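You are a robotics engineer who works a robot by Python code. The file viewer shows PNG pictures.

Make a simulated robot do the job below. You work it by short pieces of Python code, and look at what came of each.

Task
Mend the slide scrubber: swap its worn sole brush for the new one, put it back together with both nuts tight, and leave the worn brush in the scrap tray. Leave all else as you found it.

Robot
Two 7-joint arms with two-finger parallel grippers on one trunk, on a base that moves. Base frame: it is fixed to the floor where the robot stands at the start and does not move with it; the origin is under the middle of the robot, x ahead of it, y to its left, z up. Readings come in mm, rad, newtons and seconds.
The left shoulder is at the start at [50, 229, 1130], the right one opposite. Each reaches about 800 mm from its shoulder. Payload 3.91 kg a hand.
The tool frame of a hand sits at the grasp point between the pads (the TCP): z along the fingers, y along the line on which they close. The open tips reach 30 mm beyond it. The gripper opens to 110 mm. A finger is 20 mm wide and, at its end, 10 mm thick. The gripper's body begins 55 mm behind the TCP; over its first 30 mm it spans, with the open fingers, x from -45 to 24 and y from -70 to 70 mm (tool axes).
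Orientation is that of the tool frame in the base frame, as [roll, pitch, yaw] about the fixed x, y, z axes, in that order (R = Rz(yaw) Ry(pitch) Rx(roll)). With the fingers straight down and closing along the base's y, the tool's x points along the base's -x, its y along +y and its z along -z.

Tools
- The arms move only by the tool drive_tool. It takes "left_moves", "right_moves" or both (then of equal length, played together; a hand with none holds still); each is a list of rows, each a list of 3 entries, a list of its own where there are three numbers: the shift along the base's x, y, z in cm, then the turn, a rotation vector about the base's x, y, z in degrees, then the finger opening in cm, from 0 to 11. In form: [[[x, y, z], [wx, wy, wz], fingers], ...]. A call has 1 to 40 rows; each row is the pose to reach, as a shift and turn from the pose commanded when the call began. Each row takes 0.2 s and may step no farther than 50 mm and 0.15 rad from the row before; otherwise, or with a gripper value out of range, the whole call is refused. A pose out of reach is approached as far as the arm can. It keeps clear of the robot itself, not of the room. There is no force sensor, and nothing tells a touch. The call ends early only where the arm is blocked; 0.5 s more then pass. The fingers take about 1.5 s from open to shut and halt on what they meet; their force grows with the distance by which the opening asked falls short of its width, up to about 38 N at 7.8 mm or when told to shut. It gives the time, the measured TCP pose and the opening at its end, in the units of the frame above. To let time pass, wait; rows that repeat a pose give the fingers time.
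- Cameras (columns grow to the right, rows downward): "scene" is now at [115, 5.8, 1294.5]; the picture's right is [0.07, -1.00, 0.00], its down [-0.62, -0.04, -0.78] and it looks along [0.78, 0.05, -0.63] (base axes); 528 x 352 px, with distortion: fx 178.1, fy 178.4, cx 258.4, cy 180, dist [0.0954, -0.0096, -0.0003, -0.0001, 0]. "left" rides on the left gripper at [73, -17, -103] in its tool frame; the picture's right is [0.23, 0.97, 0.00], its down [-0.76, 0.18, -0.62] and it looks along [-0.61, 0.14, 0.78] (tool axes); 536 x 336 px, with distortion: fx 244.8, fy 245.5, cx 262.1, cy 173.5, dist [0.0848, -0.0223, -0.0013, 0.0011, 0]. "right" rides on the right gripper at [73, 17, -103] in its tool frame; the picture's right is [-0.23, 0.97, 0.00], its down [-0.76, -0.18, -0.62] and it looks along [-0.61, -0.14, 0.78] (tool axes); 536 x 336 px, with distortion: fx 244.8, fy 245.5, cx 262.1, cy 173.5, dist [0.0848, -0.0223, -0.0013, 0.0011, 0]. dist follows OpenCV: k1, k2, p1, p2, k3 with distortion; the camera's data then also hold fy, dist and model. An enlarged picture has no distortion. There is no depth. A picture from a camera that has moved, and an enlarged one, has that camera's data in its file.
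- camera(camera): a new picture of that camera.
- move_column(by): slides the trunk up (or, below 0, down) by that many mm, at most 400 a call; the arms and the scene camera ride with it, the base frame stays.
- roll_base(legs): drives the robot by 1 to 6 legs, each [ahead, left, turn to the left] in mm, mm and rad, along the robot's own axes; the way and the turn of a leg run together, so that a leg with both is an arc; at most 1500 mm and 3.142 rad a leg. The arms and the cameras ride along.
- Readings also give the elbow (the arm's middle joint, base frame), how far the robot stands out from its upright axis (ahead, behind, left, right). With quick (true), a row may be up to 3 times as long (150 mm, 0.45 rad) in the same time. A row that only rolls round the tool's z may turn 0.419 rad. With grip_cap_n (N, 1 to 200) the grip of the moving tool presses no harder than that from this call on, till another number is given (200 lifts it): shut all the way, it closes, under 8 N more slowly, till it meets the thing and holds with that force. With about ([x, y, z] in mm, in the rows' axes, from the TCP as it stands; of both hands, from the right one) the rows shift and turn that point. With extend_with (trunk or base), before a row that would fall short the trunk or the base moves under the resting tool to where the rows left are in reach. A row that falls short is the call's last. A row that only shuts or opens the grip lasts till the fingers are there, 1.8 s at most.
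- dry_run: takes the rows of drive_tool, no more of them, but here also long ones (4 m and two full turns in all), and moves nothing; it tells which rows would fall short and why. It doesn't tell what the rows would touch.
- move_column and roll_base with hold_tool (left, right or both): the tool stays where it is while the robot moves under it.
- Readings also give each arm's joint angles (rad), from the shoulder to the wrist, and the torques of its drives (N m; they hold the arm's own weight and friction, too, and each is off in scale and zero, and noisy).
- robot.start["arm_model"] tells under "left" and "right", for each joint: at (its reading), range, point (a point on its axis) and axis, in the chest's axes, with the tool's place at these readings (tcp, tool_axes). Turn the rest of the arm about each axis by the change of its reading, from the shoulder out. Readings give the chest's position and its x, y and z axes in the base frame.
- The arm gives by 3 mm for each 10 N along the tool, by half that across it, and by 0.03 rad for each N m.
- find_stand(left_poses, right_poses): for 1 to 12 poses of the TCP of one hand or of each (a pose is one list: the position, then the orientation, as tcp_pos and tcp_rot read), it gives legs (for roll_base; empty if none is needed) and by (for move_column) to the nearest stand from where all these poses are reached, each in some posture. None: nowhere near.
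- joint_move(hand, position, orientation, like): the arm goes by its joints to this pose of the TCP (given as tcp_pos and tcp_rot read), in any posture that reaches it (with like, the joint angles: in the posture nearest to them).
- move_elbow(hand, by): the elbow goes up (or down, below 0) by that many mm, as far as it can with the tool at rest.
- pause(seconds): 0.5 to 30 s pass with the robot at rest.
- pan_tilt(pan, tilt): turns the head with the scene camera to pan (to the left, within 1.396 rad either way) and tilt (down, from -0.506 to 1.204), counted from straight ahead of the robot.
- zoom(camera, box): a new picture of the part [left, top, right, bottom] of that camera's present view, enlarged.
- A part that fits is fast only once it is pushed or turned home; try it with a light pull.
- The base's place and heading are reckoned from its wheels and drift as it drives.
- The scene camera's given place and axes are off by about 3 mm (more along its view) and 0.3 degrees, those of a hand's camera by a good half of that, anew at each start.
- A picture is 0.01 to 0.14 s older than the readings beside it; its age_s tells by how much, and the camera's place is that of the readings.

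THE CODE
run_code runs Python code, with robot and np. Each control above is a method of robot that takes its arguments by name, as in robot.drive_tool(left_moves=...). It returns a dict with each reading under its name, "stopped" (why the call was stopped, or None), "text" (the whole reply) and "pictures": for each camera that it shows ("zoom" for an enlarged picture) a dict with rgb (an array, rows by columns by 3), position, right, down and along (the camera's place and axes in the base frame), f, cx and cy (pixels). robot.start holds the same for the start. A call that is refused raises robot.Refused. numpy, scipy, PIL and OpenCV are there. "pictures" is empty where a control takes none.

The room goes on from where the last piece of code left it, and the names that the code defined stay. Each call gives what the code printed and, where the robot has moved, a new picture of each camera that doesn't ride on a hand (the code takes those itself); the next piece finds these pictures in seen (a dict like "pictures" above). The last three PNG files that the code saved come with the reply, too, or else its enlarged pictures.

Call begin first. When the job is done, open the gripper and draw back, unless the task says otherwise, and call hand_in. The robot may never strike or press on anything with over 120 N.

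Request:
begin()

```text
The code runs in /workdir/runs/start0.
time: 0.0
left_tcp_pos: [405.4, 100.3, 1091.1]
left_tcp_rot: [-3.14, 0.001, -3.14]
left_opening: 110.2
left_joint angles: [1.934, 0.565, -1.52, 1.817, -1.21, 1.728, -1.852]
left_joint torques: [11.6, 0.0, 5.4, -1.81, -0.02, 0.19, -0.03]
left_elbow: [303.9, 378.1, 1227.2]
right_tcp_pos: [372.3, -187.1, 993.8]
right_tcp_rot: [3.141, 0.0, -3.139]
right_opening: 110.0
right_joint angles: [1.203, 0.796, -0.941, 2.136, -1.604, 2.009, -1.89]
right_joint torques: [8.24, 0.66, 3.78, 1.6, -0.12, -0.15, 0.16]
right_elbow: [268.3, -438.6, 1058.3]
trunk travel left (down, up): [-350.0, 153.0]
robot x, y, heading: [0.0, -0.5, 0.002]
stands out: [450.0, 295.0, 436.0, 510.0]
chest position: [0.3, -0.6, 1129.9]
chest axes: [[1.0, 0.0, 0.0], [0.0, 1.0, 0.0], [0.0, 0.0, 1.0]]
head pan, tilt: [0.068, 0.677]
at 0 s; pictures: scene
```

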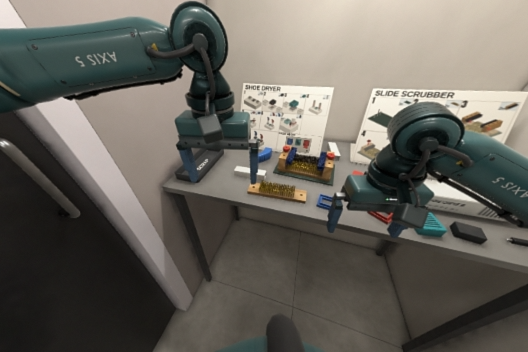

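```python
from PIL import Image
import json
def save(p,name):
    Image.fromarray(p['rgb']).save(name)
print(robot.start.keys())
print(robot.start['arm_model'])
r=robot.zoom(camera='scene',box=[220,70,380,230]); save(r['pictures']['zoom'],'a.png')
print(r['text'])
r=robot.camera(camera='left'); save(r['pictures']['left'],'b.png')
r=robot.camera(camera='right'); save(r['pictures']['right'],'c.png')
print(r['text'])
```

```text
dict_keys(['stopped', 'text', 'time', 'left_tcp_pos', 'left_tcp_rot', 'left_opening', 'left_joint angles', 'left_joint torques', 'left_elbow', 'right_tcp_pos', 'right_tcp_rot', 'right_opening', 'right_joint angles', 'right_joint torques', 'right_elbow', 'trunk travel left (down, up)', 'robot x, y, heading', 'stands out', 'chest position', 'chest axes', 'head pan, tilt', 'pictures', 'arm_model'])
{'left': {'at': [1.93435, 0.56514, -1.52001, 1.81654, -1.21021, 1.72857, -1.85179], 'range': [[-1.15192, 2.96706], [-0.40143, 2.56563], [-2.56563, 2.56563], [0.03491, 2.51327], [-2.86234, 2.86234], [-2.00713, 2.00713], [-3.00197, 3.00197]], 'point': [[50.0, 164.6, 0.0], [50.0, 229.0, 0.0], [123.4, 278.8, 27.9], [304.3, 378.1, 97.8], [348.4, 293.4, 119.9], [404.6, 99.9, 152.0], [404.6, 99.9, 97.0]], 'axis': [[0.0, -1.0, 0.0], [-0.3556, 0.0, 0.9347], [-0.7894, -0.5355, -0.3003], [0.3805, -0.0429, -0.9238], [-0.2753, 0.9484, -0.1574], [0.9603, 0.2789, 0.0006], [-0.0007, 0.0, 1.0]], 'slides': [False, False, False, False, False, False, False], 'tcp': [404.7, 99.9, -38.0], 'tool_axes': [[-1.0, -0.0016, -0.0007], [-0.0016, 1.0, 0.0], [0.0007, 0.0, -1.0]]}, 'right': {'at': [1.20271, 0.79604, -0.94003, 2.13541, -1.60326, 2.00887, -1.89089], 'range': [[-1.15192, 2.96706], [-0.40143, 2.56563], [-2.56563, 2.56563], [0.03491, 2.51327], [-2.86234, 2.86234], [-2.00713, 2.00713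], [-3.00197, 3.00197]], 'point': [[50.0, -164.6, 0.0], [50.0, -229.0, 0.0], [110.7, -295.5, -23.4], [267.3, -439.2, -71.2], [313.7, -362.7, -31.0], [371.9, -187.4, 55.5], [371.9, -187.4, 0.5]], 'axis': [[0.0, -1.0, 0.0], [-0.3598, 0.0, -0.933], [0.6527, -0.7146, -0.2517], [-0.1026, -0.4126, 0.9051], [0.2848, 0.8596, 0.4241], [-0.9492, 0.3146, -0.0001], [0.0001, -0.0001, -1.0]], 'slides': [False, False, False, False, False, False, False], 'tcp': [371.9, -187.4, -134.5], 'tool_axes': [[-1.0, -0.0001, -0.0001], [-0.0001, 1.0, -0.0001], [0.0001, -0.0001, -1.0]]}}
2.28 times; it has an f, cx and cy of its own
taken
at 0 s; pictures: a.png, b.png, c.png
```

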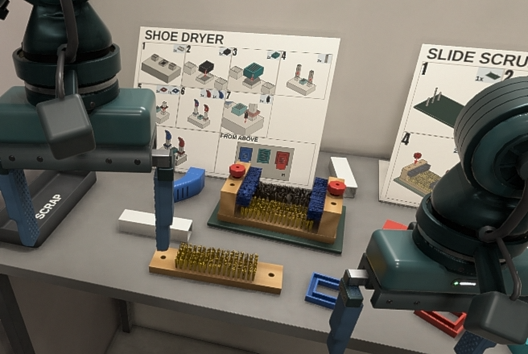

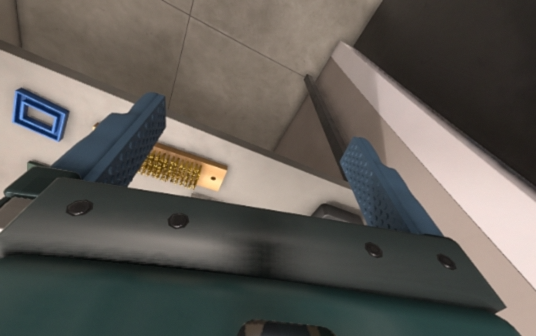

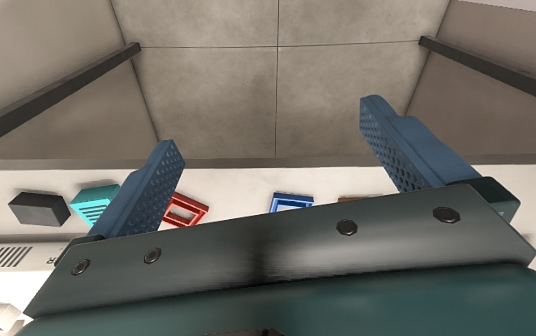

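```python
def lin(d,w=(0,0,0),f=11,n=None):
    d=np.array(d,float);w=np.array(w,float)
    if n is None: n=int(max(1,np.ceil(np.linalg.norm(d)/4.0),np.ceil(np.linalg.norm(w)/7.5)))
    return [[list(d*(i+1)/n),list(w*(i+1)/n),f] for i in range(n)]
print(robot.dry_run(right_moves=lin([-12,-22,0]))['text'])
print(robot.dry_run(left_moves=lin([-14,20,0]))['text'])
```

```text
every row is in reach
every row is in reach
at 0 s; pictures: scene
```

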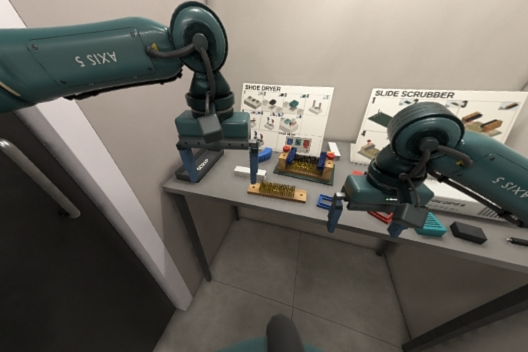

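```python
r=robot.pan_tilt(pan=-0.8,tilt=0.6); print(r['text'])
r=robot.camera(camera='scene'); save(r['pictures']['scene'],'a.png')
r=robot.pan_tilt(pan=0.9,tilt=0.6)
r=robot.camera(camera='scene'); save(r['pictures']['scene'],'b.png')
r=robot.pan_tilt(pan=-0.1,tilt=0.65)
```

```text
time: 1.6
left_tcp_pos: [405.4, 100.3, 1091.1]
left_tcp_rot: [-3.14, 0.001, -3.14]
left_opening: 110.2
left_joint angles: [1.934, 0.565, -1.52, 1.817, -1.21, 1.728, -1.852]
left_joint torques: [11.22, 0.16, 5.71, -1.86, -0.02, 0.13, -0.06]
left_elbow: [303.9, 378.1, 1227.2]
right_tcp_pos: [372.3, -187.1, 993.8]
right_tcp_rot: [3.141, 0.0, -3.139]
right_opening: 110.0
right_joint angles: [1.203, 0.796, -0.941, 2.136, -1.604, 2.009, -1.89]
right_joint torques: [8.22, 0.79, 3.75, 1.61, -0.12, -0.16, 0.17]
right_elbow: [268.3, -438.6, 1058.3]
trunk travel left (down, up): [-350.0, 153.0]
robot x, y, heading: [0.0, -0.5, 0.002]
stands out: [450.0, 295.0, 436.0, 510.0]
chest position: [0.3, -0.6, 1129.9]
chest axes: [[1.0, 0.0, 0.0], [0.0, 1.0, 0.0], [0.0, 0.0, 1.0]]
head pan, tilt: [-0.799, 0.599]
at 5 s; pictures: scene, a.png, b.png
```

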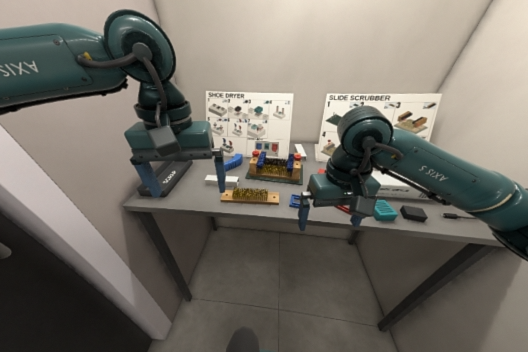

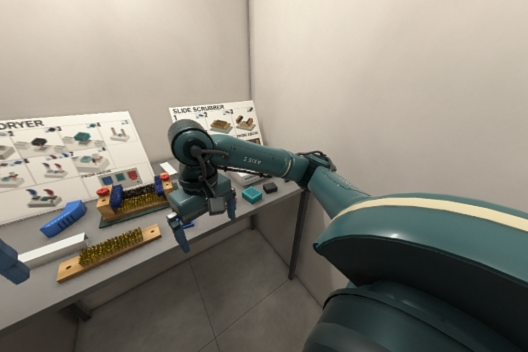

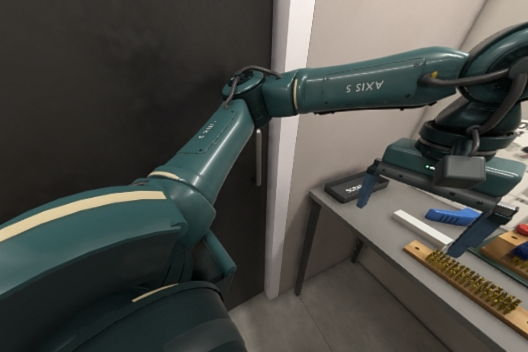

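```python
import cv2
p=seen['scene']; print({k:v for k,v in p.items() if k!='rgb'})
def ray(p,u,v):
    if 'dist' in p and p['dist'] is not None and np.any(np.array(p['dist'])!=0):
        K=np.array([[p['f'],0,p['cx']],[0,p.get('fy',p['f']),p['cy']],[0,0,1.]])
        x,y=cv2.undistortPointsIter(np.array([[[u,v]]],float),K,np.array(p['dist'],float),None,None,(3,100,1e-9))[0,0]
    else:
        x=(u-p['cx'])/p['f'];y=(v-p['cy'])/p.get('fy',p['f'])
    d=np.array(p['along'])+x*np.array(p['right'])+y*np.array(p['down'])
    return np.array(p['position'],float),d/np.linalg.norm(d)
def onz(p,u,v,z):
    o,d=ray(p,u,v); return o+d*(z-o[2])/d[2]
def proj(p,P):
    q=np.array(P,float)-np.array(p['position']); 
    z=q@np.array(p['along']);x=q@np.array(p['right'])/z;y=q@np.array(p['down'])/z
    if 'dist' in p and p['dist'] is not None:
        k1,k2,p1,p2,k3=p['dist'];r2=x*x+y*y;s=1+k1*r2+k2*r2*r2+k3*r2**3
        x,y=x*s+2*p1*x*y+p2*(r2+2*x*x),y*s+p1*(r2+2*y*y)+2*p2*x*y
    return np.array([p['cx']+p['f']*x,p['cy']+p.get('fy',p['f'])*y])
def tri(obs):
    A=np.zeros((3,3));b=np.zeros(3)
    for p,u,v in obs:
        o,d=ray(p,u,v);M=np.eye(3)-np.outer(d,d);A+=M;b+=M@o
    P=np.linalg.solve(A,b)
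    return P,[np.round(proj(p,P)-[u,v],1) for p,u,v in obs]
np.set_printoptions(precision=1,suppress=True)
for uv in [(188,299),(381,330),(215,229),(352,243),(160,340),(410,345)]:
    print(uv,onz(p,*uv,0))
```

```text
{'position': array([ 115.7,   -8.7, 1296.8]), 'right': array([-0.0996, -0.995 ,  0.    ]), 'down': array([-0.6019,  0.0603, -0.7963]), 'along': array([ 0.7924, -0.0793, -0.6049]), 'f': 178.1, 'cx': 258.4, 'cy': 180.0, 'fy': 178.4, 'dist': array([ 0.0954, -0.0096, -0.0003, -0.0001,  0.    ]), 'model': 'radial', 'age_s': 0.028}
(188, 299) [637.4 381.    0. ]
(381, 330) [ 394.6 -713.    -0. ]
(215, 229) [1147.2  270.2    0. ]
(352, 243) [ 908.6 -843.4    0. ]
(160, 340) [468.2 482.1   0. ]
(410, 345) [ 332.5 -819.4    0. ]
at 5 s; pictures: none, as the robot has not moved
```

```python
r=robot.drive_tool(right_moves=lin([-14,-16,-3])); print(r['text'])
r=robot.pan_tilt(pan=-0.35,tilt=0.55)
r=robot.camera(camera='scene'); save(r['pictures']['scene'],'a.png')
```

```text
time: 7.0
left_tcp_pos: [405.4, 100.3, 1091.2]
left_tcp_rot: [-3.14, 0.001, -3.14]
left_opening: 110.2
left_joint angles: [1.932, 0.565, -1.522, 1.819, -1.211, 1.726, -1.852]
left_joint torques: [11.65, -0.23, 5.57, -1.93, -0.02, 0.18, -0.01]
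left_elbow: [302.8, 377.8, 1228.0]
right_tcp_pos: [254.9, -321.6, 969.7]
right_tcp_rot: [3.141, 0.0, -3.138]
right_opening: 110.0
right_joint angles: [1.168, 1.649, -1.042, 2.513, -1.45, 1.62, -2.267]
right_joint torques: [3.53, 1.79, 3.22, 0.4, -0.05, -0.07, 0.23]
right_elbow: [47.0, -535.6, 1142.5]
right hand out of reach, approached as far as the arm can: row 6 (row 6: joint 4 at its end (1 is at the shoulder); short by 35.0 mm and 0.0 rad)
right joints allow a turn about the tool's z of: [5.236, -0.698]
trunk travel left (down, up): [-350.0, 153.0]
robot x, y, heading: [0.0, -0.5, 0.002]
stands out: [450.0, 295.0, 436.0, 603.0]
chest position: [0.5, 0.3, 1132.2]
chest axes: [[1.0, 0.0, 0.0001], [0.0, 1.0, 0.0], [-0.0001, 0.0, 1.0]]
head pan, tilt: [-0.099, 0.649]
at 8 s; pictures: scene, a.png
```

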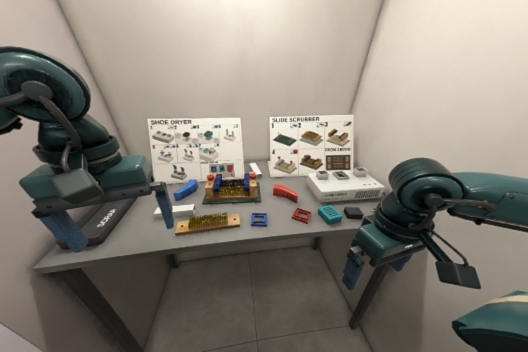

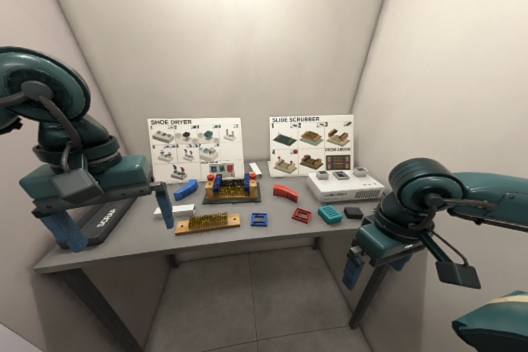

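```python
def zoom(cam,box,name):
    r=robot.zoom(camera=cam,box=box); p=r['pictures']['zoom']; save(p,name); return p
z1=zoom('scene',[265,112,360,180],'a.png')
z2=zoom('scene',[190,160,275,215],'b.png')
z3=zoom('scene',[140,160,300,250],'c.png')
```

```text
at 8 s; pictures: a.png, b.png, c.png
```

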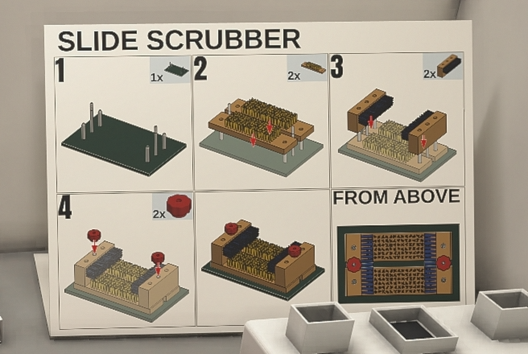

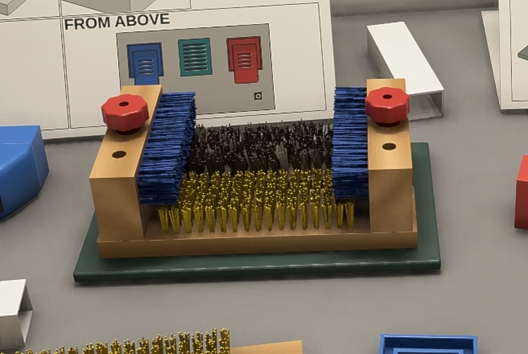

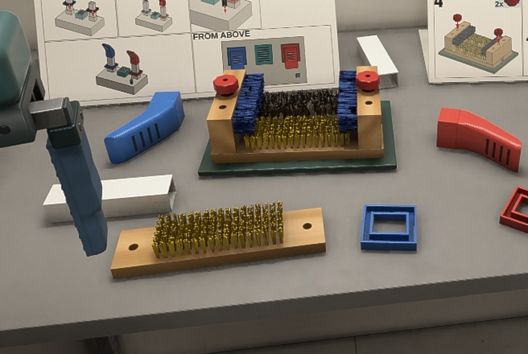

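```python
z1=zoom('scene',[272,120,328,150],'a.png')
z2=zoom('scene',[318,120,358,150],'b.png')
z3=zoom('scene',[318,145,358,175],'c.png')
```

```text
at 8 s; pictures: a.png, b.png, c.png
```

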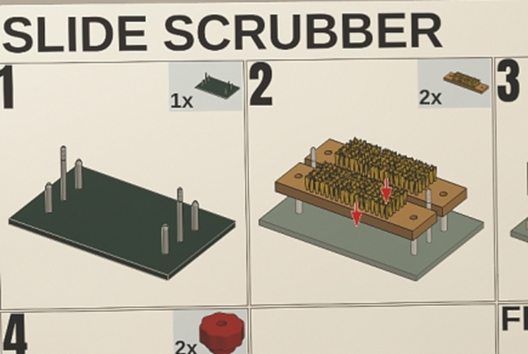

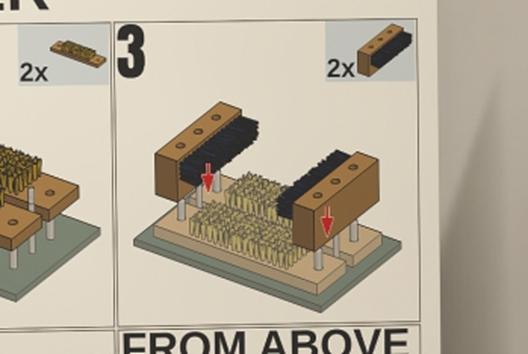

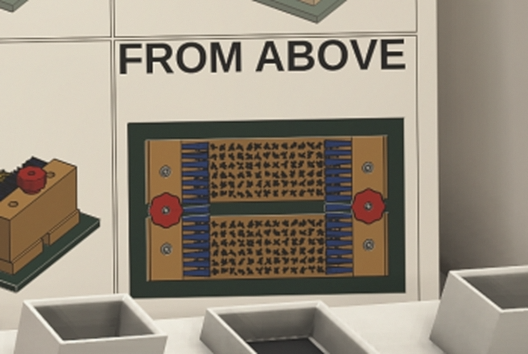

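```python
S0=seen['scene']
zA=zoom('scene',[140,160,300,250],'a.png')
r=robot.move_column(by=120); print(r['text'])
r=robot.pan_tilt(pan=-0.2,tilt=0.75)
S1=robot.camera(camera='scene')['pictures']['scene']
c=proj(S1,onz(zA,300,150,780));print(c)
zB=zoom('scene',[int(c[0]-80),int(c[1]-45),int(c[0]+80),int(c[1]+60)],'b.png')
```

```text
time: 10.2
left_tcp_pos: [403.8, 99.1, 1211.3]
left_tcp_rot: [-3.14, 0.001, -3.14]
left_opening: 110.2
left_joint angles: [1.939, 0.565, -1.524, 1.815, -1.206, 1.726, -1.854]
left_joint torques: [12.03, -0.1, 5.77, -2.16, 0.06, 0.24, -0.07]
left_elbow: [308.3, 375.9, 1349.2]
right_tcp_pos: [255.2, -321.4, 1090.7]
right_tcp_rot: [3.141, 0.0, -3.139]
right_opening: 110.0
right_joint angles: [1.093, 1.651, -0.96, 2.512, -1.442, 1.62, -2.267]
right_joint torques: [3.56, 2.6, 3.25, 0.39, -0.04, -0.05, 0.19]
right_elbow: [47.7, -541.0, 1263.2]
trunk travel left (down, up): [-470.0, 33.0]
robot x, y, heading: [0.0, -0.5, 0.002]
stands out: [450.0, 295.0, 435.0, 603.0]
chest position: [-0.5, -0.5, 1249.0]
chest axes: [[1.0, 0.0, -0.0001], [0.0, 1.0, 0.0001], [0.0001, -0.0001, 1.0]]
head pan, tilt: [-0.349, 0.55]
[256.6 173.9]
at 11 s; pictures: scene, a.png, b.png
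```

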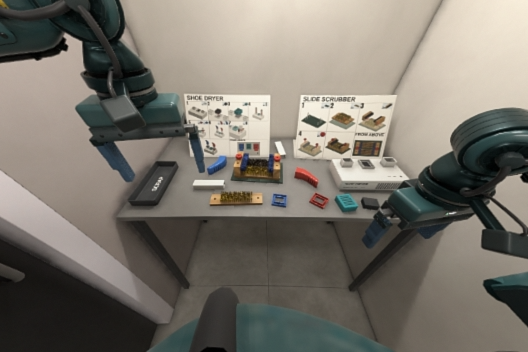

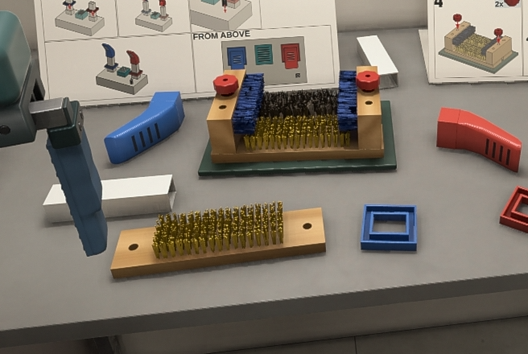

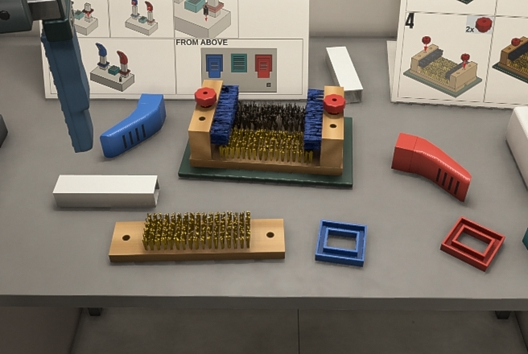

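```python
pairs={'nutL':((226,80),(205,94)),'nutR':((368,75),(335,99)),'newL':((133,246),(126,237)),'newR':((307,226),(270,235)),'plateFL':((198,171),(178,173)),'plateFR':((397,165),(353,183)),'holeL':((222,110),(202,118)),'holeR':((369,102),(333,123))}
for k,(a,b) in pairs.items(): print(k,tri([(zA,*a),(zB,*b)]))
```

```text
nutL (array([790.9, -63.8, 930. ]), [array([-0.2,  0. ]), array([ 0.2, -0. ])])
nutR (array([ 747.6, -235.4,  927.1]), [array([ 0.5, -0.1]), array([-0.4,  0.1])])
newL (array([622.6,  61. , 850.7]), [array([ 0.5, -0.3]), array([-0.4,  0.2])])
newR (array([ 592.8, -113.5,  847.9]), [array([ 0.4, -0.2]), array([-0.3,  0.1])])
plateFL (array([730.6, -12.1, 846.5]), [array([ 0.2, -0.1]), array([-0.2,  0.1])])
plateFR (array([ 680. , -249.6,  829.3]), [array([ 0.3, -0.1]), array([-0.3,  0.1])])
holeL (array([798. , -55.1, 884. ]), [array([ 1.2, -0.5]), array([-1. ,  0.4])])
holeR (array([ 742.1, -234. ,  890.2]), [array([ 0.2, -0.1]), array([-0.2,  0.1])])
at 11 s; pictures: none, as the robot has not moved
```

```python
from scipy.spatial.transform import Rotation as Rot
np.set_printoptions(precision=3,suppress=True)
ST={}
def upd(r):
    for k,v in r.items():
        if k not in('pictures','text'): ST[k]=v
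    return r
def pose(h): return np.array(ST[h+'_tcp_pos'],float),Rot.from_euler('xyz',ST[h+'_tcp_rot'])
def brief(r,hs=('left','right')):
    print('t',r.get('time'),'stopped',r.get('stopped'))
    for h in hs:
        print(h,np.array(r[h+'_tcp_pos']),np.array(r[h+'_tcp_rot']),'open',r[h+'_opening'],'q',np.array(r[h+'_joint angles']),'elb',r[h+'_elbow'])
    for l in r['text'].split('\n'):
        if any(w in l for w in('reach','block','short','bump','stopp')): print('  !!',l)
upd(robot.pause(seconds=0.5))
OPEN={'left':11,'right':11}
def Rdown(yaw): # yaw 0: tool x = -X base
    return Rot.from_euler('z',yaw)*Rot.from_euler('xyz',[np.pi,0,np.pi])
def rows_to(h,P=None,R=None,f=None,step=35,astep=7.5,n=None):
    p0,R0=pose(h)
    d=np.zeros(3) if P is None else (np.array(P,float)-p0)/10
    w=np.zeros(3) if R is None else np.degrees((R*R0.inv()).as_rotvec())
    if f is None: f=OPEN[h]
    if n is None: n=int(max(1,np.ceil(np.linalg.norm(d)*10/step),np.ceil(np.linalg.norm(w)/astep)))
    return [[[float(x) for x in d*(i+1)/n],[float(x) for x in w*(i+1)/n],float(f)] for i in range(n)]
def go(h,P=None,R=None,f=None,step=35,astep=7.5,show=True,**kw):
    rows=rows_to(h,P,R,f,step,astep)
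    if f is not None: OPEN[h]=f
    r=upd(robot.drive_tool(**{h+'_moves':rows},**kw))
    if show: brief(r,(h,))
    return r
r=go('right',[370,-200,1150])
print(ST['stands out'])
for k,uv in {'trayFL':(128,203),'trayFR':(154,205),'trayBL':(155,161),'trayBR':(178,162)}.items(): print(k,onz(S1,*uv,855))
for k,uv in {'tFL':(116,217),'tF':(300,218),'tB':(285,138),'bd1L':(186,156),'bd1R':(270,157),'bd2L':(293,158),'bd2R':(385,160)}.items(): print(k,onz(S1,*uv,835))
```

```text
t 13.7 stopped None
right [ 369.  -201.4 1148.5] [ 3.141  0.001 -3.139] open 110.0 q [ 1.618  0.93  -1.297  2.117 -1.381  1.822 -1.927] elb [252.4, -468.2, 1261.1]
[449.0, 295.0, 436.0, 530.0]
trayFL [665.178 380.452 855.   ]
trayFR [633.999 285.769 855.   ]
trayBL [929.81  338.942 855.   ]
trayBR [900.914 230.606 855.   ]
tFL [622.034 414.29  835.   ]
tF [ 472.805 -252.811  835.   ]
tB [1055.257 -380.393  835.   ]
bd1L [977.021 204.549 835.   ]
bd1R [ 879.671 -239.338  835.   ]
bd2L [ 845.176 -358.396  835.   ]
bd2R [ 728.536 -803.648  835.   ]
at 14 s; pictures: scene
```

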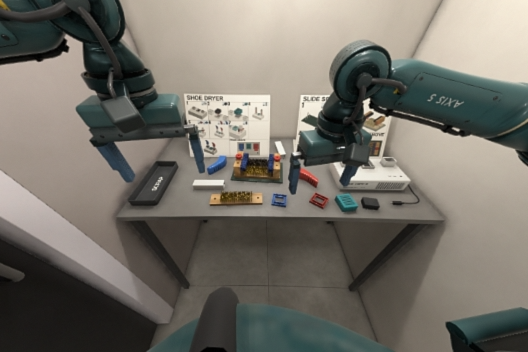

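```python
r=upd(robot.roll_base(legs=[[0,0,-0.222],[230,0,0]])); print(r['text'])
r=upd(robot.pan_tilt(pan=0.0,tilt=0.85))
```

```text
time: 16.5
left_tcp_pos: [640.1, -48.7, 1212.6]
left_tcp_rot: [3.14, 0.0, 2.913]
left_opening: 110.2
left_joint angles: [1.932, 0.562, -1.51, 1.812, -1.21, 1.738, -1.852]
left_joint torques: [11.75, 0.65, 5.6, -2.16, -0.01, 0.17, -0.05]
left_elbow: [608.6, 243.9, 1345.4]
right_tcp_pos: [537.2, -333.0, 1150.2]
right_tcp_rot: [3.141, 0.0, 2.91]
right_opening: 110.0
right_joint angles: [1.616, 0.93, -1.295, 2.117, -1.381, 1.82, -1.927]
right_joint torques: [7.97, -0.11, 4.03, 0.13, -0.1, -0.14, 0.14]
right_elbow: [360.3, -564.3, 1261.4]
trunk travel left (down, up): [-467.0, 36.0]
robot x, y, heading: [226.1, -49.9, -0.235]
stands out: [450.0, 295.0, 435.0, 530.0]
chest position: [224.5, -52.5, 1246.6]
chest axes: [[0.9732, -0.2301, -0.0004], [0.2301, 0.9732, 0.0], [0.0003, -0.0001, 1.0]]
head pan, tilt: [-0.202, 0.75]
at 18 s; pictures: scene
```

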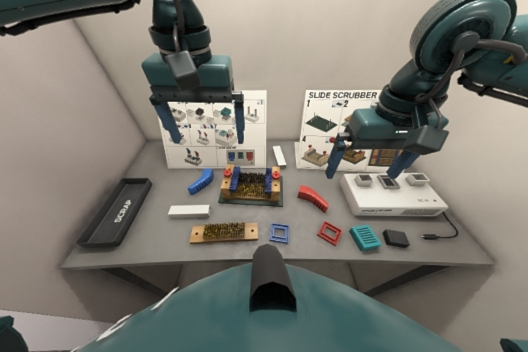

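```python
S2=seen['scene']
zC=zoom('scene',[207,156,297,216],'a.png')
zD=zoom('scene',[180,200,270,260],'b.png')
zE=zoom('scene',[60,160,210,260],'c.png')
```

```text
at 18 s; pictures: a.png, b.png, c.png
```

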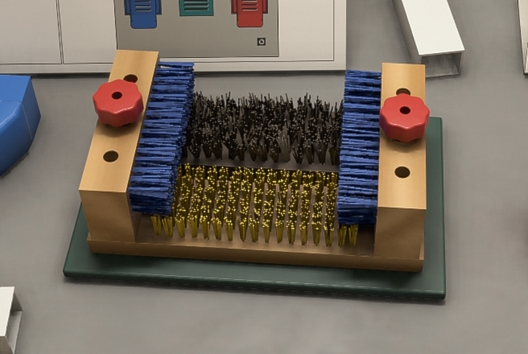

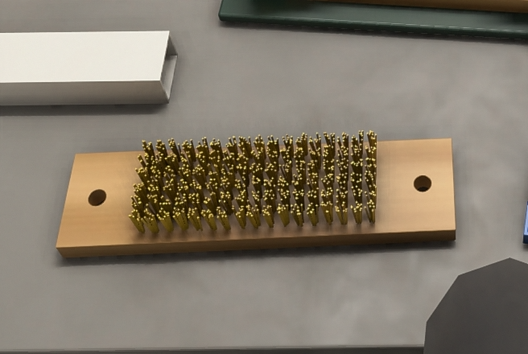

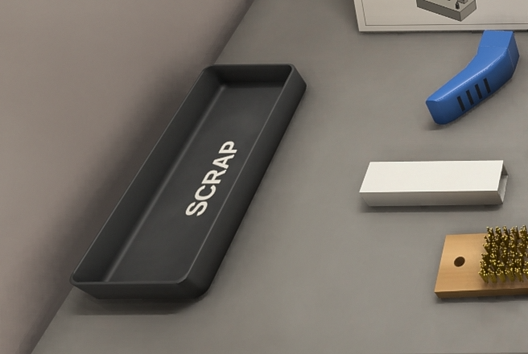

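```python
TH=-0.235
U=np.array([np.cos(TH),np.sin(TH),0]);V=np.array([-np.sin(TH),np.cos(TH),0]);Z=np.array([0,0,1.])
def W(u,v,z): return u*U+v*V+z*Z
def toW(P): return np.array([P@U,P@V,P[2]])
print(toW(pose('left')[0]),toW(pose('right')[0]))
for k,uv in {'nutL':(117,96),'nutR':(405,110)}.items():
    P,e=tri([(zA,*pairs[k][0]),(zB,*pairs[k][1]),(zC,*uv)]);print(k,P,toW(P),e)
r=go('left',W(620,230,1180),Rdown(TH)); print(ST['stands out'])
r=go('right',W(760,-55,1050),Rdown(TH)); print(ST['stands out'])
def cam(h,name=None):
    p=robot.camera(camera=h)['pictures'][h]
    if name: save(p,name)
    return p
R1=cam('right','a.png')
```

```text
[ 634.017  101.825 1212.8  ] [ 600.189 -198.815 1150.3  ]
nutL [798.328 -65.902 924.919] [791.73  121.794 924.919] [array([1.3, 0.4]), array([ 1.4, -0.2]), array([-5.6, -0.2])]
nutR [ 738.472 -234.186  933.048] [772.703 -55.801 933.048] [array([ 1.8, -0.7]), array([0.9, 0.5]), array([-5.8,  0.1])]
t 18.9 stopped None
left [ 656.9   79.7 1179.3] [-3.139  0.     2.901] open 110.2 q [ 1.873  0.983 -1.525  2.009 -1.288  1.759 -2.093] elb [558.8, 359.0, 1306.6]
[437.0, 295.0, 537.0, 531.0]
t 20.8 stopped None
right [ 725.8 -231.8 1048.5] [-3.139 -0.003  2.908] open 110.0 q [ 1.484  0.293 -1.461  1.299 -1.674  1.632 -2.143] elb [496.8, -422.7, 1224.4]
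[578.0, 295.0, 537.0, 364.0]
at 21 s; pictures: scene, a.png
```

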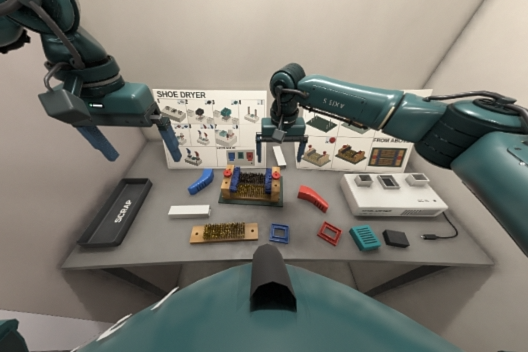

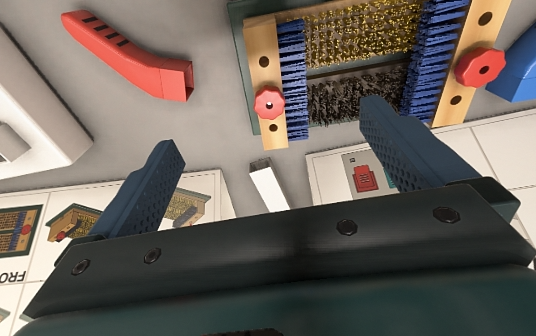

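```python
for uv in [(62,267),(148,141),(495,264)]: print(uv,toW(onz(S2,*uv,835)))
print(toW(onz(zE,250,0,835)),toW(onz(zE,22,350,835)))
print('elbow',toW(np.array(ST['left_elbow'])), 'base',toW(np.array(ST['robot x, y, heading'])))
def zat(camn,P,half,name=None):
    p=robot.camera(camera=camn)['pictures'][camn]
    c=proj(p,P);h,w=p['rgb'].shape[:2]
    hw=half;hh=half*h/w
    x0=float(np.clip(c[0]-hw,0,w-2*hw));y0=float(np.clip(c[1]-hh,0,h-2*hh))
    q=robot.zoom(camera=camn,box=[int(round(x0)),int(round(y0)),int(round(x0+2*hw)),int(round(y0+2*hh))])['pictures']['zoom']
    if name: save(q,name)
    return q
h1=zoom('right',[220,0,530,170],'a.png')
h1r=zoom('right',[225,75,315,131],'b.png')
h1l=zoom('right',[430,38,520,94],'c.png')
```

```text
(62, 267) [512.189 542.669 835.   ]
(148, 141) [1089.382  555.387  835.   ]
(495, 264) [ 530.189 -643.852  835.   ]
[954.009 557.346 835.   ] [518.245 555.942 835.   ]
elbow [ 457.974  475.917 1303.9  ] base [232.014   4.137  -0.235]
at 21 s; pictures: a.png, b.png, c.png
```

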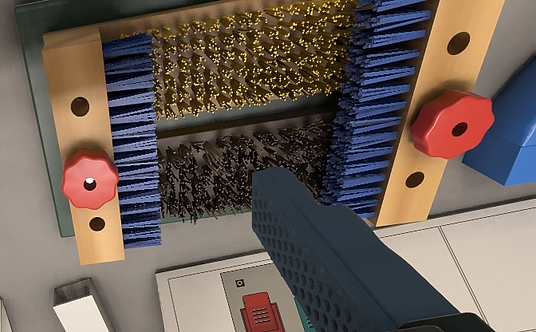

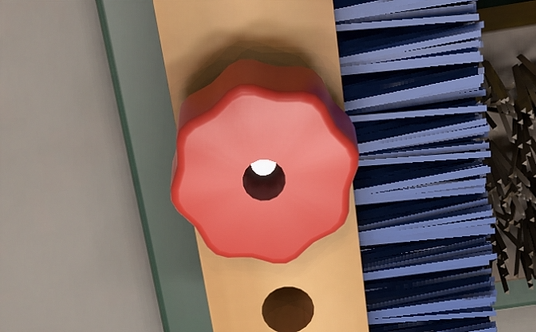

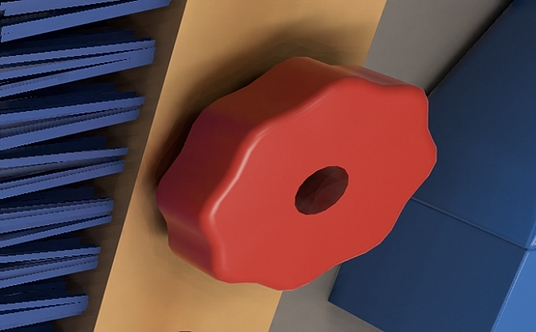

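```python
r=go('right',W(720,-20,1100),Rdown(TH))
r=upd(robot.roll_base(legs=[[25,-70,0]])); brief(r); print(ST['stands out'],ST['robot x, y, heading'],toW(np.array(ST['robot x, y, heading'])),ST['chest position'])
```

```text
t 21.8 stopped None
right [ 695.6 -185.5 1101.3] [-3.142  0.002  2.909] open 110.0 q [ 1.557  0.25  -1.414  1.422 -1.607  1.721 -1.97 ] elb [503.1, -410.6, 1245.7]
t 23.4 stopped None
left [ 664.8    6.7 1178.5] [-3.138  0.     2.902] open 110.2 q [ 1.873  0.981 -1.525  2.009 -1.288  1.761 -2.089] elb [566.5, 284.4, 1304.7]
right [ 703.1 -257.6 1100.8] [-3.142  0.     2.909] open 110.0 q [ 1.557  0.248 -1.414  1.421 -1.607  1.721 -1.972] elb [511.1, -487.7, 1248.8]
[535.0, 295.0, 536.0, 350.0] [232.7, -121.1, -0.232] [254.501 -63.589  -0.232] [232.2, -126.1, 1247.0]
at 23 s; pictures: scene
```

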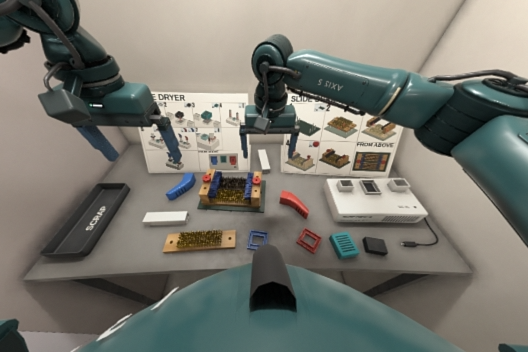

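```python
def roll(h,ang,dz=0,f=None,step=0.4,**kw):
    # ang about base +z (CCW from above), pure roll
    n=int(np.ceil(abs(ang)/step))
    if f is None: f=OPEN[h]
    p0,R0=pose(h); ax=-R0.apply([0,0,1])
    rows=[[[0,0,dz/10*(i+1)/n],[float(x) for x in np.degrees(ax*ang*(i+1)/n)],f] for i in range(n)]
    return upd(robot.drive_tool(**{h+'_moves':rows},**kw))
VIEWS=[]
def view(h,P,half=45,name=None):
    q=zat(h,P,half,name); q['tcp']=pose(h); q['hand']=h; VIEWS.append(q); return q
def mosaic(ims,name,cols=2,scale=1):
    ims=[i['rgb'] if isinstance(i,dict) else i for i in ims]
    h=max(i.shape[0] for i in ims);w=max(i.shape[1] for i in ims)
    rows=(len(ims)+cols-1)//cols
    M=np.zeros((rows*h,cols*w,3),np.uint8)
    for k,i in enumerate(ims): M[(k//cols)*h:(k//cols)*h+i.shape[0],(k%cols)*w:(k%cols)*w+i.shape[1]]=i
    Image.fromarray(M).save(name)
P,e=tri([(h1r,264,180),(zC,405,110)]);print(toW(P),e)
P,e=tri([(h1l,322,190),(zC,117,96)]);print(toW(P),e)
nR=W(775,-58,922)
r=go('right',nR+[0,0,85],Rdown(TH+0.6))
vs=[view('right',nR,60)]
for k in range(4):
    r=roll('right',-1.2); brief(r,('right',)); vs.append(view('right',nR,60))
mosaic(vs,'a.png')
```

```text
[784.228 -58.158 921.15 ] [array([-16.4,   1.7]), array([-4.4, -0.4])]
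[789.22  119.226 932.136] [array([-23.6, -17.3]), array([-3.5, -5.4])]
t 24.7 stopped None
right [ 740.2 -238.2 1006.1] [-3.139 -0.005 -2.772] open 110.0 q [ 1.435  0.11  -1.525  1.171 -1.707  1.55  -2.684] elb [524.1, -444.1, 1205.2]
t 25.8 stopped None
right [ 739.9 -238.1 1007.4] [-3.135  0.005  2.306] open 110.0 q [ 1.415  0.106 -1.492  1.169 -1.742  1.573 -1.48 ] elb [521.6, -445.5, 1201.6]
t 26.8 stopped None
right [ 740.  -238.3 1007.4] [3.139 0.013 1.102] open 110.0 q [ 1.381  0.099 -1.426  1.168 -1.801  1.62  -0.284] elb [522.8, -441.0, 1190.1]
t 27.9 stopped None
right [ 740.1 -238.2 1007.4] [ 3.125 -0.001 -0.092] open 110.0 q [ 1.344  0.091 -1.368  1.168 -1.861  1.658  0.902] elb [522.5, -436.7, 1178.0]
t 29.0 stopped None
right [ 740.  -237.8 1007.6] [ 3.139 -0.014 -1.294] open 110.0 q [ 1.279  0.077 -1.258  1.173 -1.965  1.721  2.084] elb [519.3, -433.3, 1161.9]
at 29 s; pictures: scene, a.png
```

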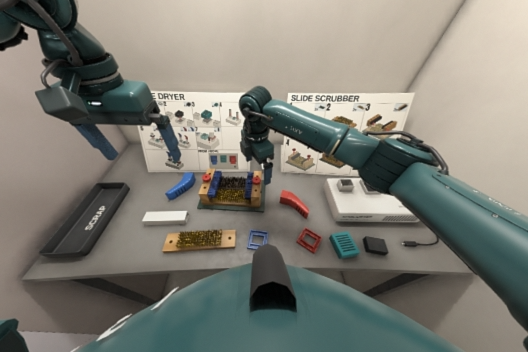

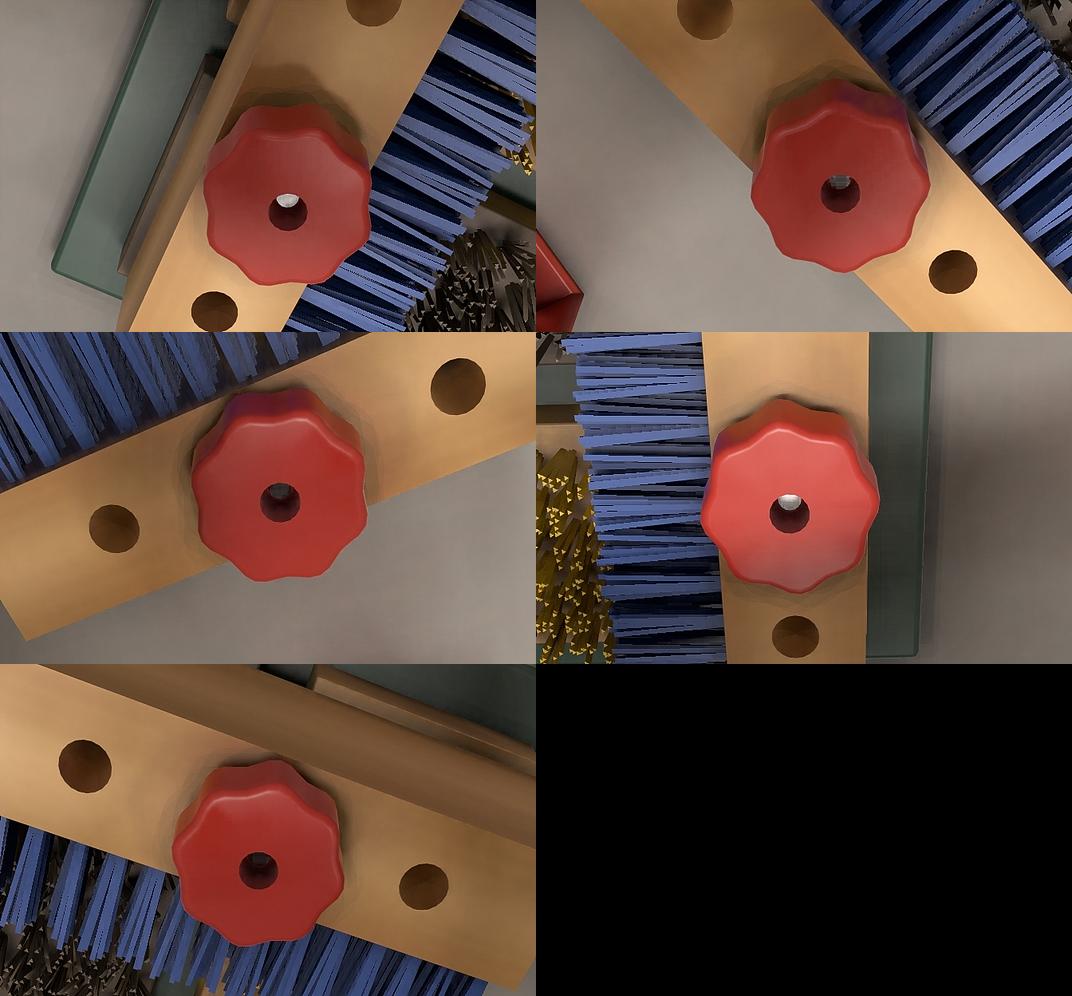

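```python
from scipy.optimize import least_squares
CAL={'right':np.zeros(6),'left':np.zeros(6)}
def corr(p,x=None):
    if 'tcp' not in p: return p
    if x is None: x=CAL[p['hand']]
    tp,R=p['tcp']; q=dict(p)
    dR=Rot.from_rotvec(R.apply(x[3:]))
    q['position']=np.array(p['position'])+R.apply(x[:3])
    for k in('right','down','along'): q[k]=dR.apply(p[k])
    q.pop('tcp'); return q
obsR={'nR':[(vs[0],288,212),(vs[1],304,193),(vs[2],280,170),(vs[3],254,182),(vs[4],258,207)],
 'hRb':[(vs[0],214,311),(vs[1],417,272),(vs[2],458,54),(vs[4],85,102)],
 'hRf':[(vs[1],169,14),(vs[2],114,196),(vs[3],259,305),(vs[4],424,222)]}
for k,o in obsR.items():
    P,e=tri(o);print(k,toW(P),e)
def bundle(obs,h):
    keys=list(obs); P0=[tri([(corr(p),u,v) for p,u,v in obs[k]])[0] for k in keys]
    def f(x):
        res=[x[:3]/1.8,x[3:6]/0.003]
        for i,k in enumerate(keys):
            for p,u,v in obs[k]:
                res.append((proj(corr(p,x[:6]),x[6+3*i:9+3*i])-[u,v])/(p['f']*0.002))
        return np.concatenate(res)
    s=least_squares(f,np.concatenate([np.zeros(6)]+P0),x_scale=[1,1,1,.002,.002,.002]+[1]*3*len(keys))
    cov=np.linalg.inv(s.jac.T@s.jac); sd=np.sqrt(np.diag(cov))
    print('cal',s.x[:3],s.x[3:6]*1000,'sd',sd[:3],sd[3:6]*1000,'rms',np.sqrt(np.mean(s.fun[6:]**2)))
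    out={}
    for i,k in enumerate(keys): out[k]=s.x[6+3*i:9+3*i]; print(k,toW(out[k]),sd[6+3*i:9+3*i])
    return s.x[:6],out
x,PT=bundle(obsR,'right')
```

```text
nR [777.396 -54.605 935.528] [array([-6.7,  1. ]), array([-10.1,  -3.1]), array([-5.8,  1.9]), array([-5.5, -0.1]), array([-11.5,   1.3])]
hRb [810.046 -56.583 916.699] [array([-4.4,  1.8]), array([-8.6, -4.1]), array([-6.1,  0.1]), array([-12.2,   3.2])]
hRf [745.123 -52.859 917.11 ] [array([-10.6,  -3. ]), array([-3.1,  4.5]), array([-1.9, -1.5]), array([-12.3,   0.3])]
cal [ 1.648 -0.763  0.358] [1.23  1.394 0.333] sd [1.739 0.67  1.796] [2.741 2.95  2.978] rms 1.1595027711621166
nR [777.421 -54.512 931.167] [0.195 0.179 4.786]
hRb [810.733 -56.935 911.754] [0.906 0.312 5.292]
hRf [744.372 -52.38  912.518] [0.729 0.36  5.296]
at 29 s; pictures: none, as the robot has not moved
```

```python
def roll(h,ang,dz=0,f=None,step=0.4,**kw):
    n=int(np.ceil(abs(ang)/step))
    if f is None: f=OPEN[h]
    rows=[[[0,0,dz/10*(i+1)/n],[0,0,float(np.degrees(ang*(i+1)/n))],f] for i in range(n)]
    return upd(robot.drive_tool(**{h+'_moves':rows},**kw))
r=roll('right',4.2)
nR=W(777.4,-54.5,931)
vs2=[]
for d in [(0,0,50),(70,0,60),(40,-70,90),(60,60,100),(70,0,190)]:
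    r=go('right',nR+W(*d),Rdown(TH)); vs2.append(view('right',nR,70 if d[2]<150 else 45))
mosaic(vs2,'a.png')
```

```text
t 32.3 stopped None
right [ 744.3 -232.8  980.5] [-3.139  0.003  2.909] open 110.0 q [ 1.403  0.087 -1.552  1.131 -1.728  1.504 -2.093] elb [525.7, -436.4, 1194.9]
t 33.3 stopped None
right [ 811.7 -250.6  990.6] [-3.141 -0.008  2.901] open 110.0 q [ 1.442 -0.148 -1.525  0.541 -1.688  1.499 -2.442] elb [536.4, -365.3, 1206.4]
t 34.4 stopped None
right [ 763.9 -312.1 1022.1] [3.139 0.014 2.909] open 110.0 q [ 1.456  0.227 -1.484  1.121 -1.707  1.569 -2.253] elb [512.6, -476.6, 1213.7]
t 35.7 stopped None
right [ 812.9 -194.1 1030.4] [ 3.14  -0.007  2.91 ] open 110.0 q [ 1.513 -0.401 -1.482  0.216 -1.686  1.548 -2.525] elb [529.6, -285.1, 1230.3]
  !! right hand out of reach, approached as far as the arm can: row 4 (row 4: joint 2 at its end (1 is at the shoulder); short by 4.0 mm and 0.0 rad)
t 37.1 stopped None
right [ 813.7 -250.2 1121.4] [-3.141  0.002  2.902] open 110.0 q [ 1.662 -0.154 -1.487  0.536 -1.585  1.682 -2.442] elb [536.6, -362.9, 1275.9]
at 37 s; pictures: scene, a.png
```

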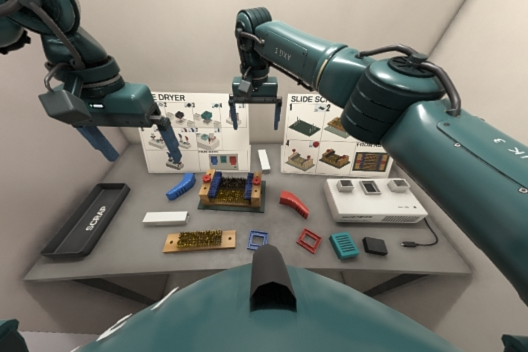

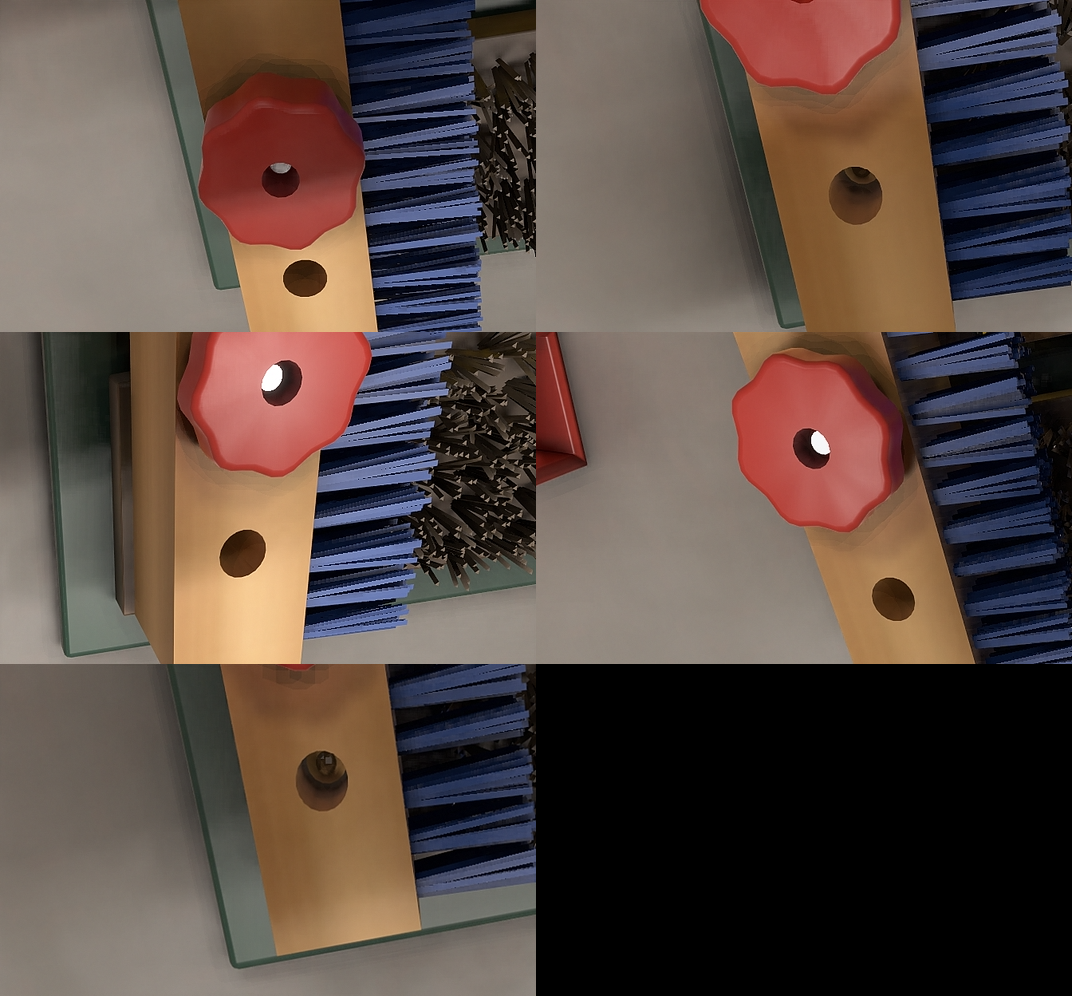

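```python
obsR['nR']+=[(vs2[0],280,180),(vs2[2],281.5,51),(vs2[3],275.5,116.5)]
obsR['hRb']+=[(vs2[0],305,278),(vs2[1],319.5,195.5),(vs2[2],243,221),(vs2[3],357.5,267),(vs2[4],322,116.5)]
obsR['plateBR']=[(vs[0],51,269),(vs2[0],216,289),(vs2[1],244,328),(vs2[2],65,325),(vs2[4],233,303)]
x,PT=bundle(obsR,'right');CAL['right']=x
r=go('right',W(680,-200,1120),Rdown(TH))
print(ST['left_joint angles'])
r=roll('left',-2.7); brief(r,('left',))
Lb=cam('left','a.png')
```

```text
cal [ 2.218  0.046 -0.223] [ 5.335 -3.714  2.931] sd [0.472 0.446 1.785] [1.994 2.16  1.787] rms 1.3668080113136236
nR [777.793 -54.394 933.514] [0.136 0.137 1.833]
hRb [810.53  -57.012 914.89 ] [0.168 0.16  1.858]
hRf [744.517 -52.284 914.729] [0.242 0.217 1.922]
plateBR [848.846 -91.419 852.779] [0.609 0.422 2.236]
t 38.9 stopped None
right [ 612.6 -350.7 1119.4] [-3.141  0.003  2.902] open 110.0 q [ 1.604  0.668 -1.431  1.895 -1.497  1.712 -1.901] elb [435.2, -591.3, 1264.5]
[1.864, 0.984, -1.531, 2.016, -1.299, 1.751, -2.089]
t 41.0 stopped None
left [ 663.8    6.2 1179. ] [-3.137  0.003  1.919] open 110.2 q [ 1.506  0.908 -1.054  1.998 -1.4    2.005 -3.012] elb [583.5, 267.7, 1240.6]
  !! left hand out of reach, approached as far as the arm can: row 3 (row 3: joint 6, 7 at its end (1 is at the shoulder); short by 1.0 mm and 0.175 rad)
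at 41 s; pictures: scene, a.png
```

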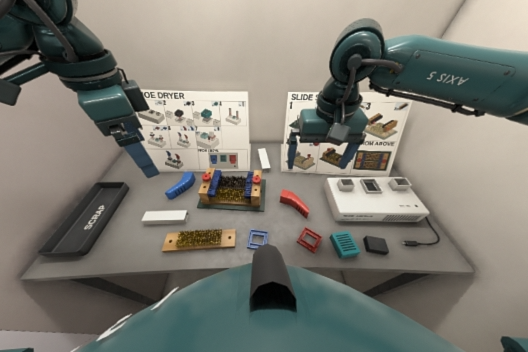

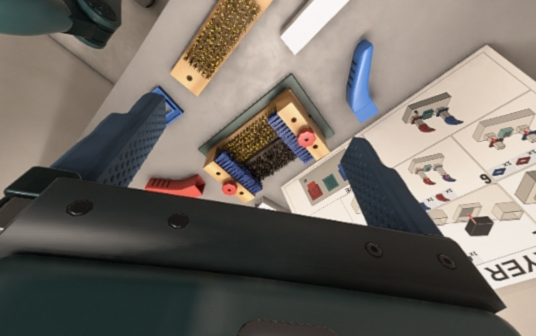

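```python
r=roll('left',3.6); brief(r,('left',))
Lb=cam('left','a.png')
```

```text
t 43.3 stopped None
left [ 664.2    6.1 1179. ] [-3.139  0.006 -0.757] open 110.2 q [ 1.957  0.963 -1.583  1.986 -1.243  1.763  0.527] elb [561.3, 281.9, 1306.6]
at 43 s; pictures: scene, a.png
```

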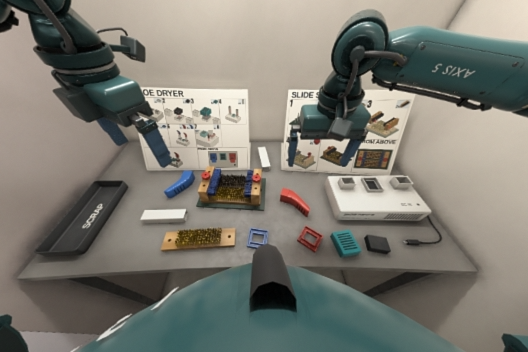

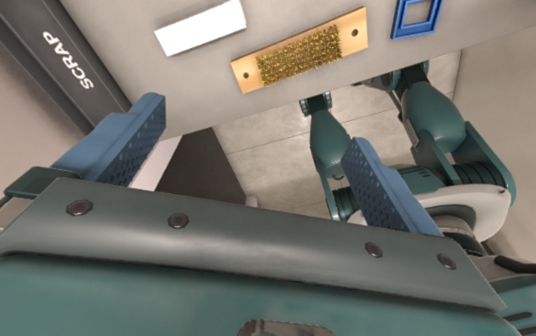

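```python
p0,R0=pose('left')
r=go('left',W(640,100,1150),Rot.from_rotvec(V*0.5)*R0)
Lb2=cam('left','a.png')
```

```text
t 44.6 stopped None
left [ 646.3  -51.2 1149.9] [ 2.881  0.434 -0.819] open 110.2 q [ 1.869  0.665 -1.714  1.665 -0.906  1.868  0.529] elb [609.2, 200.9, 1305.7]
at 45 s; pictures: scene, a.png
```

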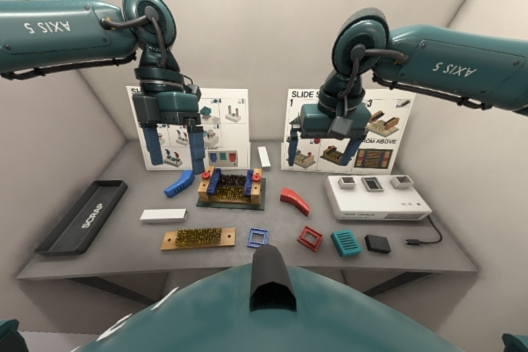

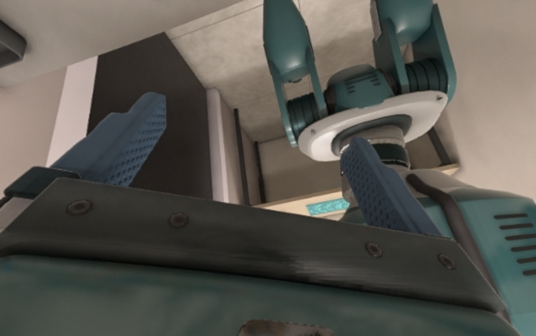

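```python
def onplane(p,u,v,n,c):
    o,d=ray(p,u,v); return o+d*(c-o@n)/(d@n)
for uv in [(378,103),(365,100),(420,175),(355,68)]:
    print(uv,toW(onplane(Lb2,*uv,V,-64)))
print(tri([(Lb,501,196),(Lb2,440,99)]))
print(toW(tri([(Lb,501,196),(Lb2,440,99)])[0]))
print(toW(onz(Lb,300,99,845)),toW(onz(Lb,500,40,845)))
```

```text
(378, 103) [340.904 -64.    942.194]
(365, 100) [281.504 -64.    888.608]
(420, 175) [ 383.345  -64.    1099.073]
(355, 68) [290.53  -64.    809.082]
(array([ 182.72 , -259.136,  907.661]), [array([-0.8, -0.1]), array([0.6, 0.1])])
[ 238.036 -209.468  907.661]
[526.818 124.555 845.   ] [ 524.242 -179.192  845.   ]
at 45 s; pictures: none, as the robot has not moved
```

```python
r=go('left',W(640,130,1150),Rdown(TH+2.5))
r=roll('left',-2.5)
r=upd(robot.roll_base(legs=[[75,0,0]])); brief(r); print(ST['stands out'],ST['robot x, y, heading'],toW(np.array(ST['robot x, y, heading'])),ST['chest position'])
nL=W(792,122,933)
r=go('left',nL+W(-20,-30,170),Rdown(TH))
Lc=cam('left','a.png')
```

```text
t 45.9 stopped None
left [ 652.   -23.9 1149.5] [ 3.134 -0.009 -0.876] open 110.2 q [ 1.946  0.909 -1.658  2.046 -1.269  1.641  0.496] elb [570.8, 266.0, 1309.8]
t 49.2 stopped None
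left [ 725.5  -40.7 1149.2] [ 3.138 -0.005  2.905] open 110.2 q [ 1.808  0.897 -1.484  2.035 -1.311  1.751 -1.979] elb [659.6, 245.5, 1284.2]
right [ 687.4 -369.1 1118.6] [-3.141  0.002  2.902] open 110.0 q [ 1.674  0.661 -1.449  1.876 -1.438  1.723 -1.906] elb [510.2, -603.4, 1259.7]
[469.0, 295.0, 520.0, 465.0] [304.4, -142.8, -0.235] [329.283 -67.998  -0.235] [305.8, -142.4, 1232.5]
t 50.3 stopped None
left [ 772.3  -91.2 1103.8] [-3.137 -0.004  2.902] open 110.2 q [ 1.702  0.719 -1.539  1.829 -1.442  1.656 -2.028] elb [686.4, 196.9, 1265.0]
at 50 s; pictures: scene, a.png
```

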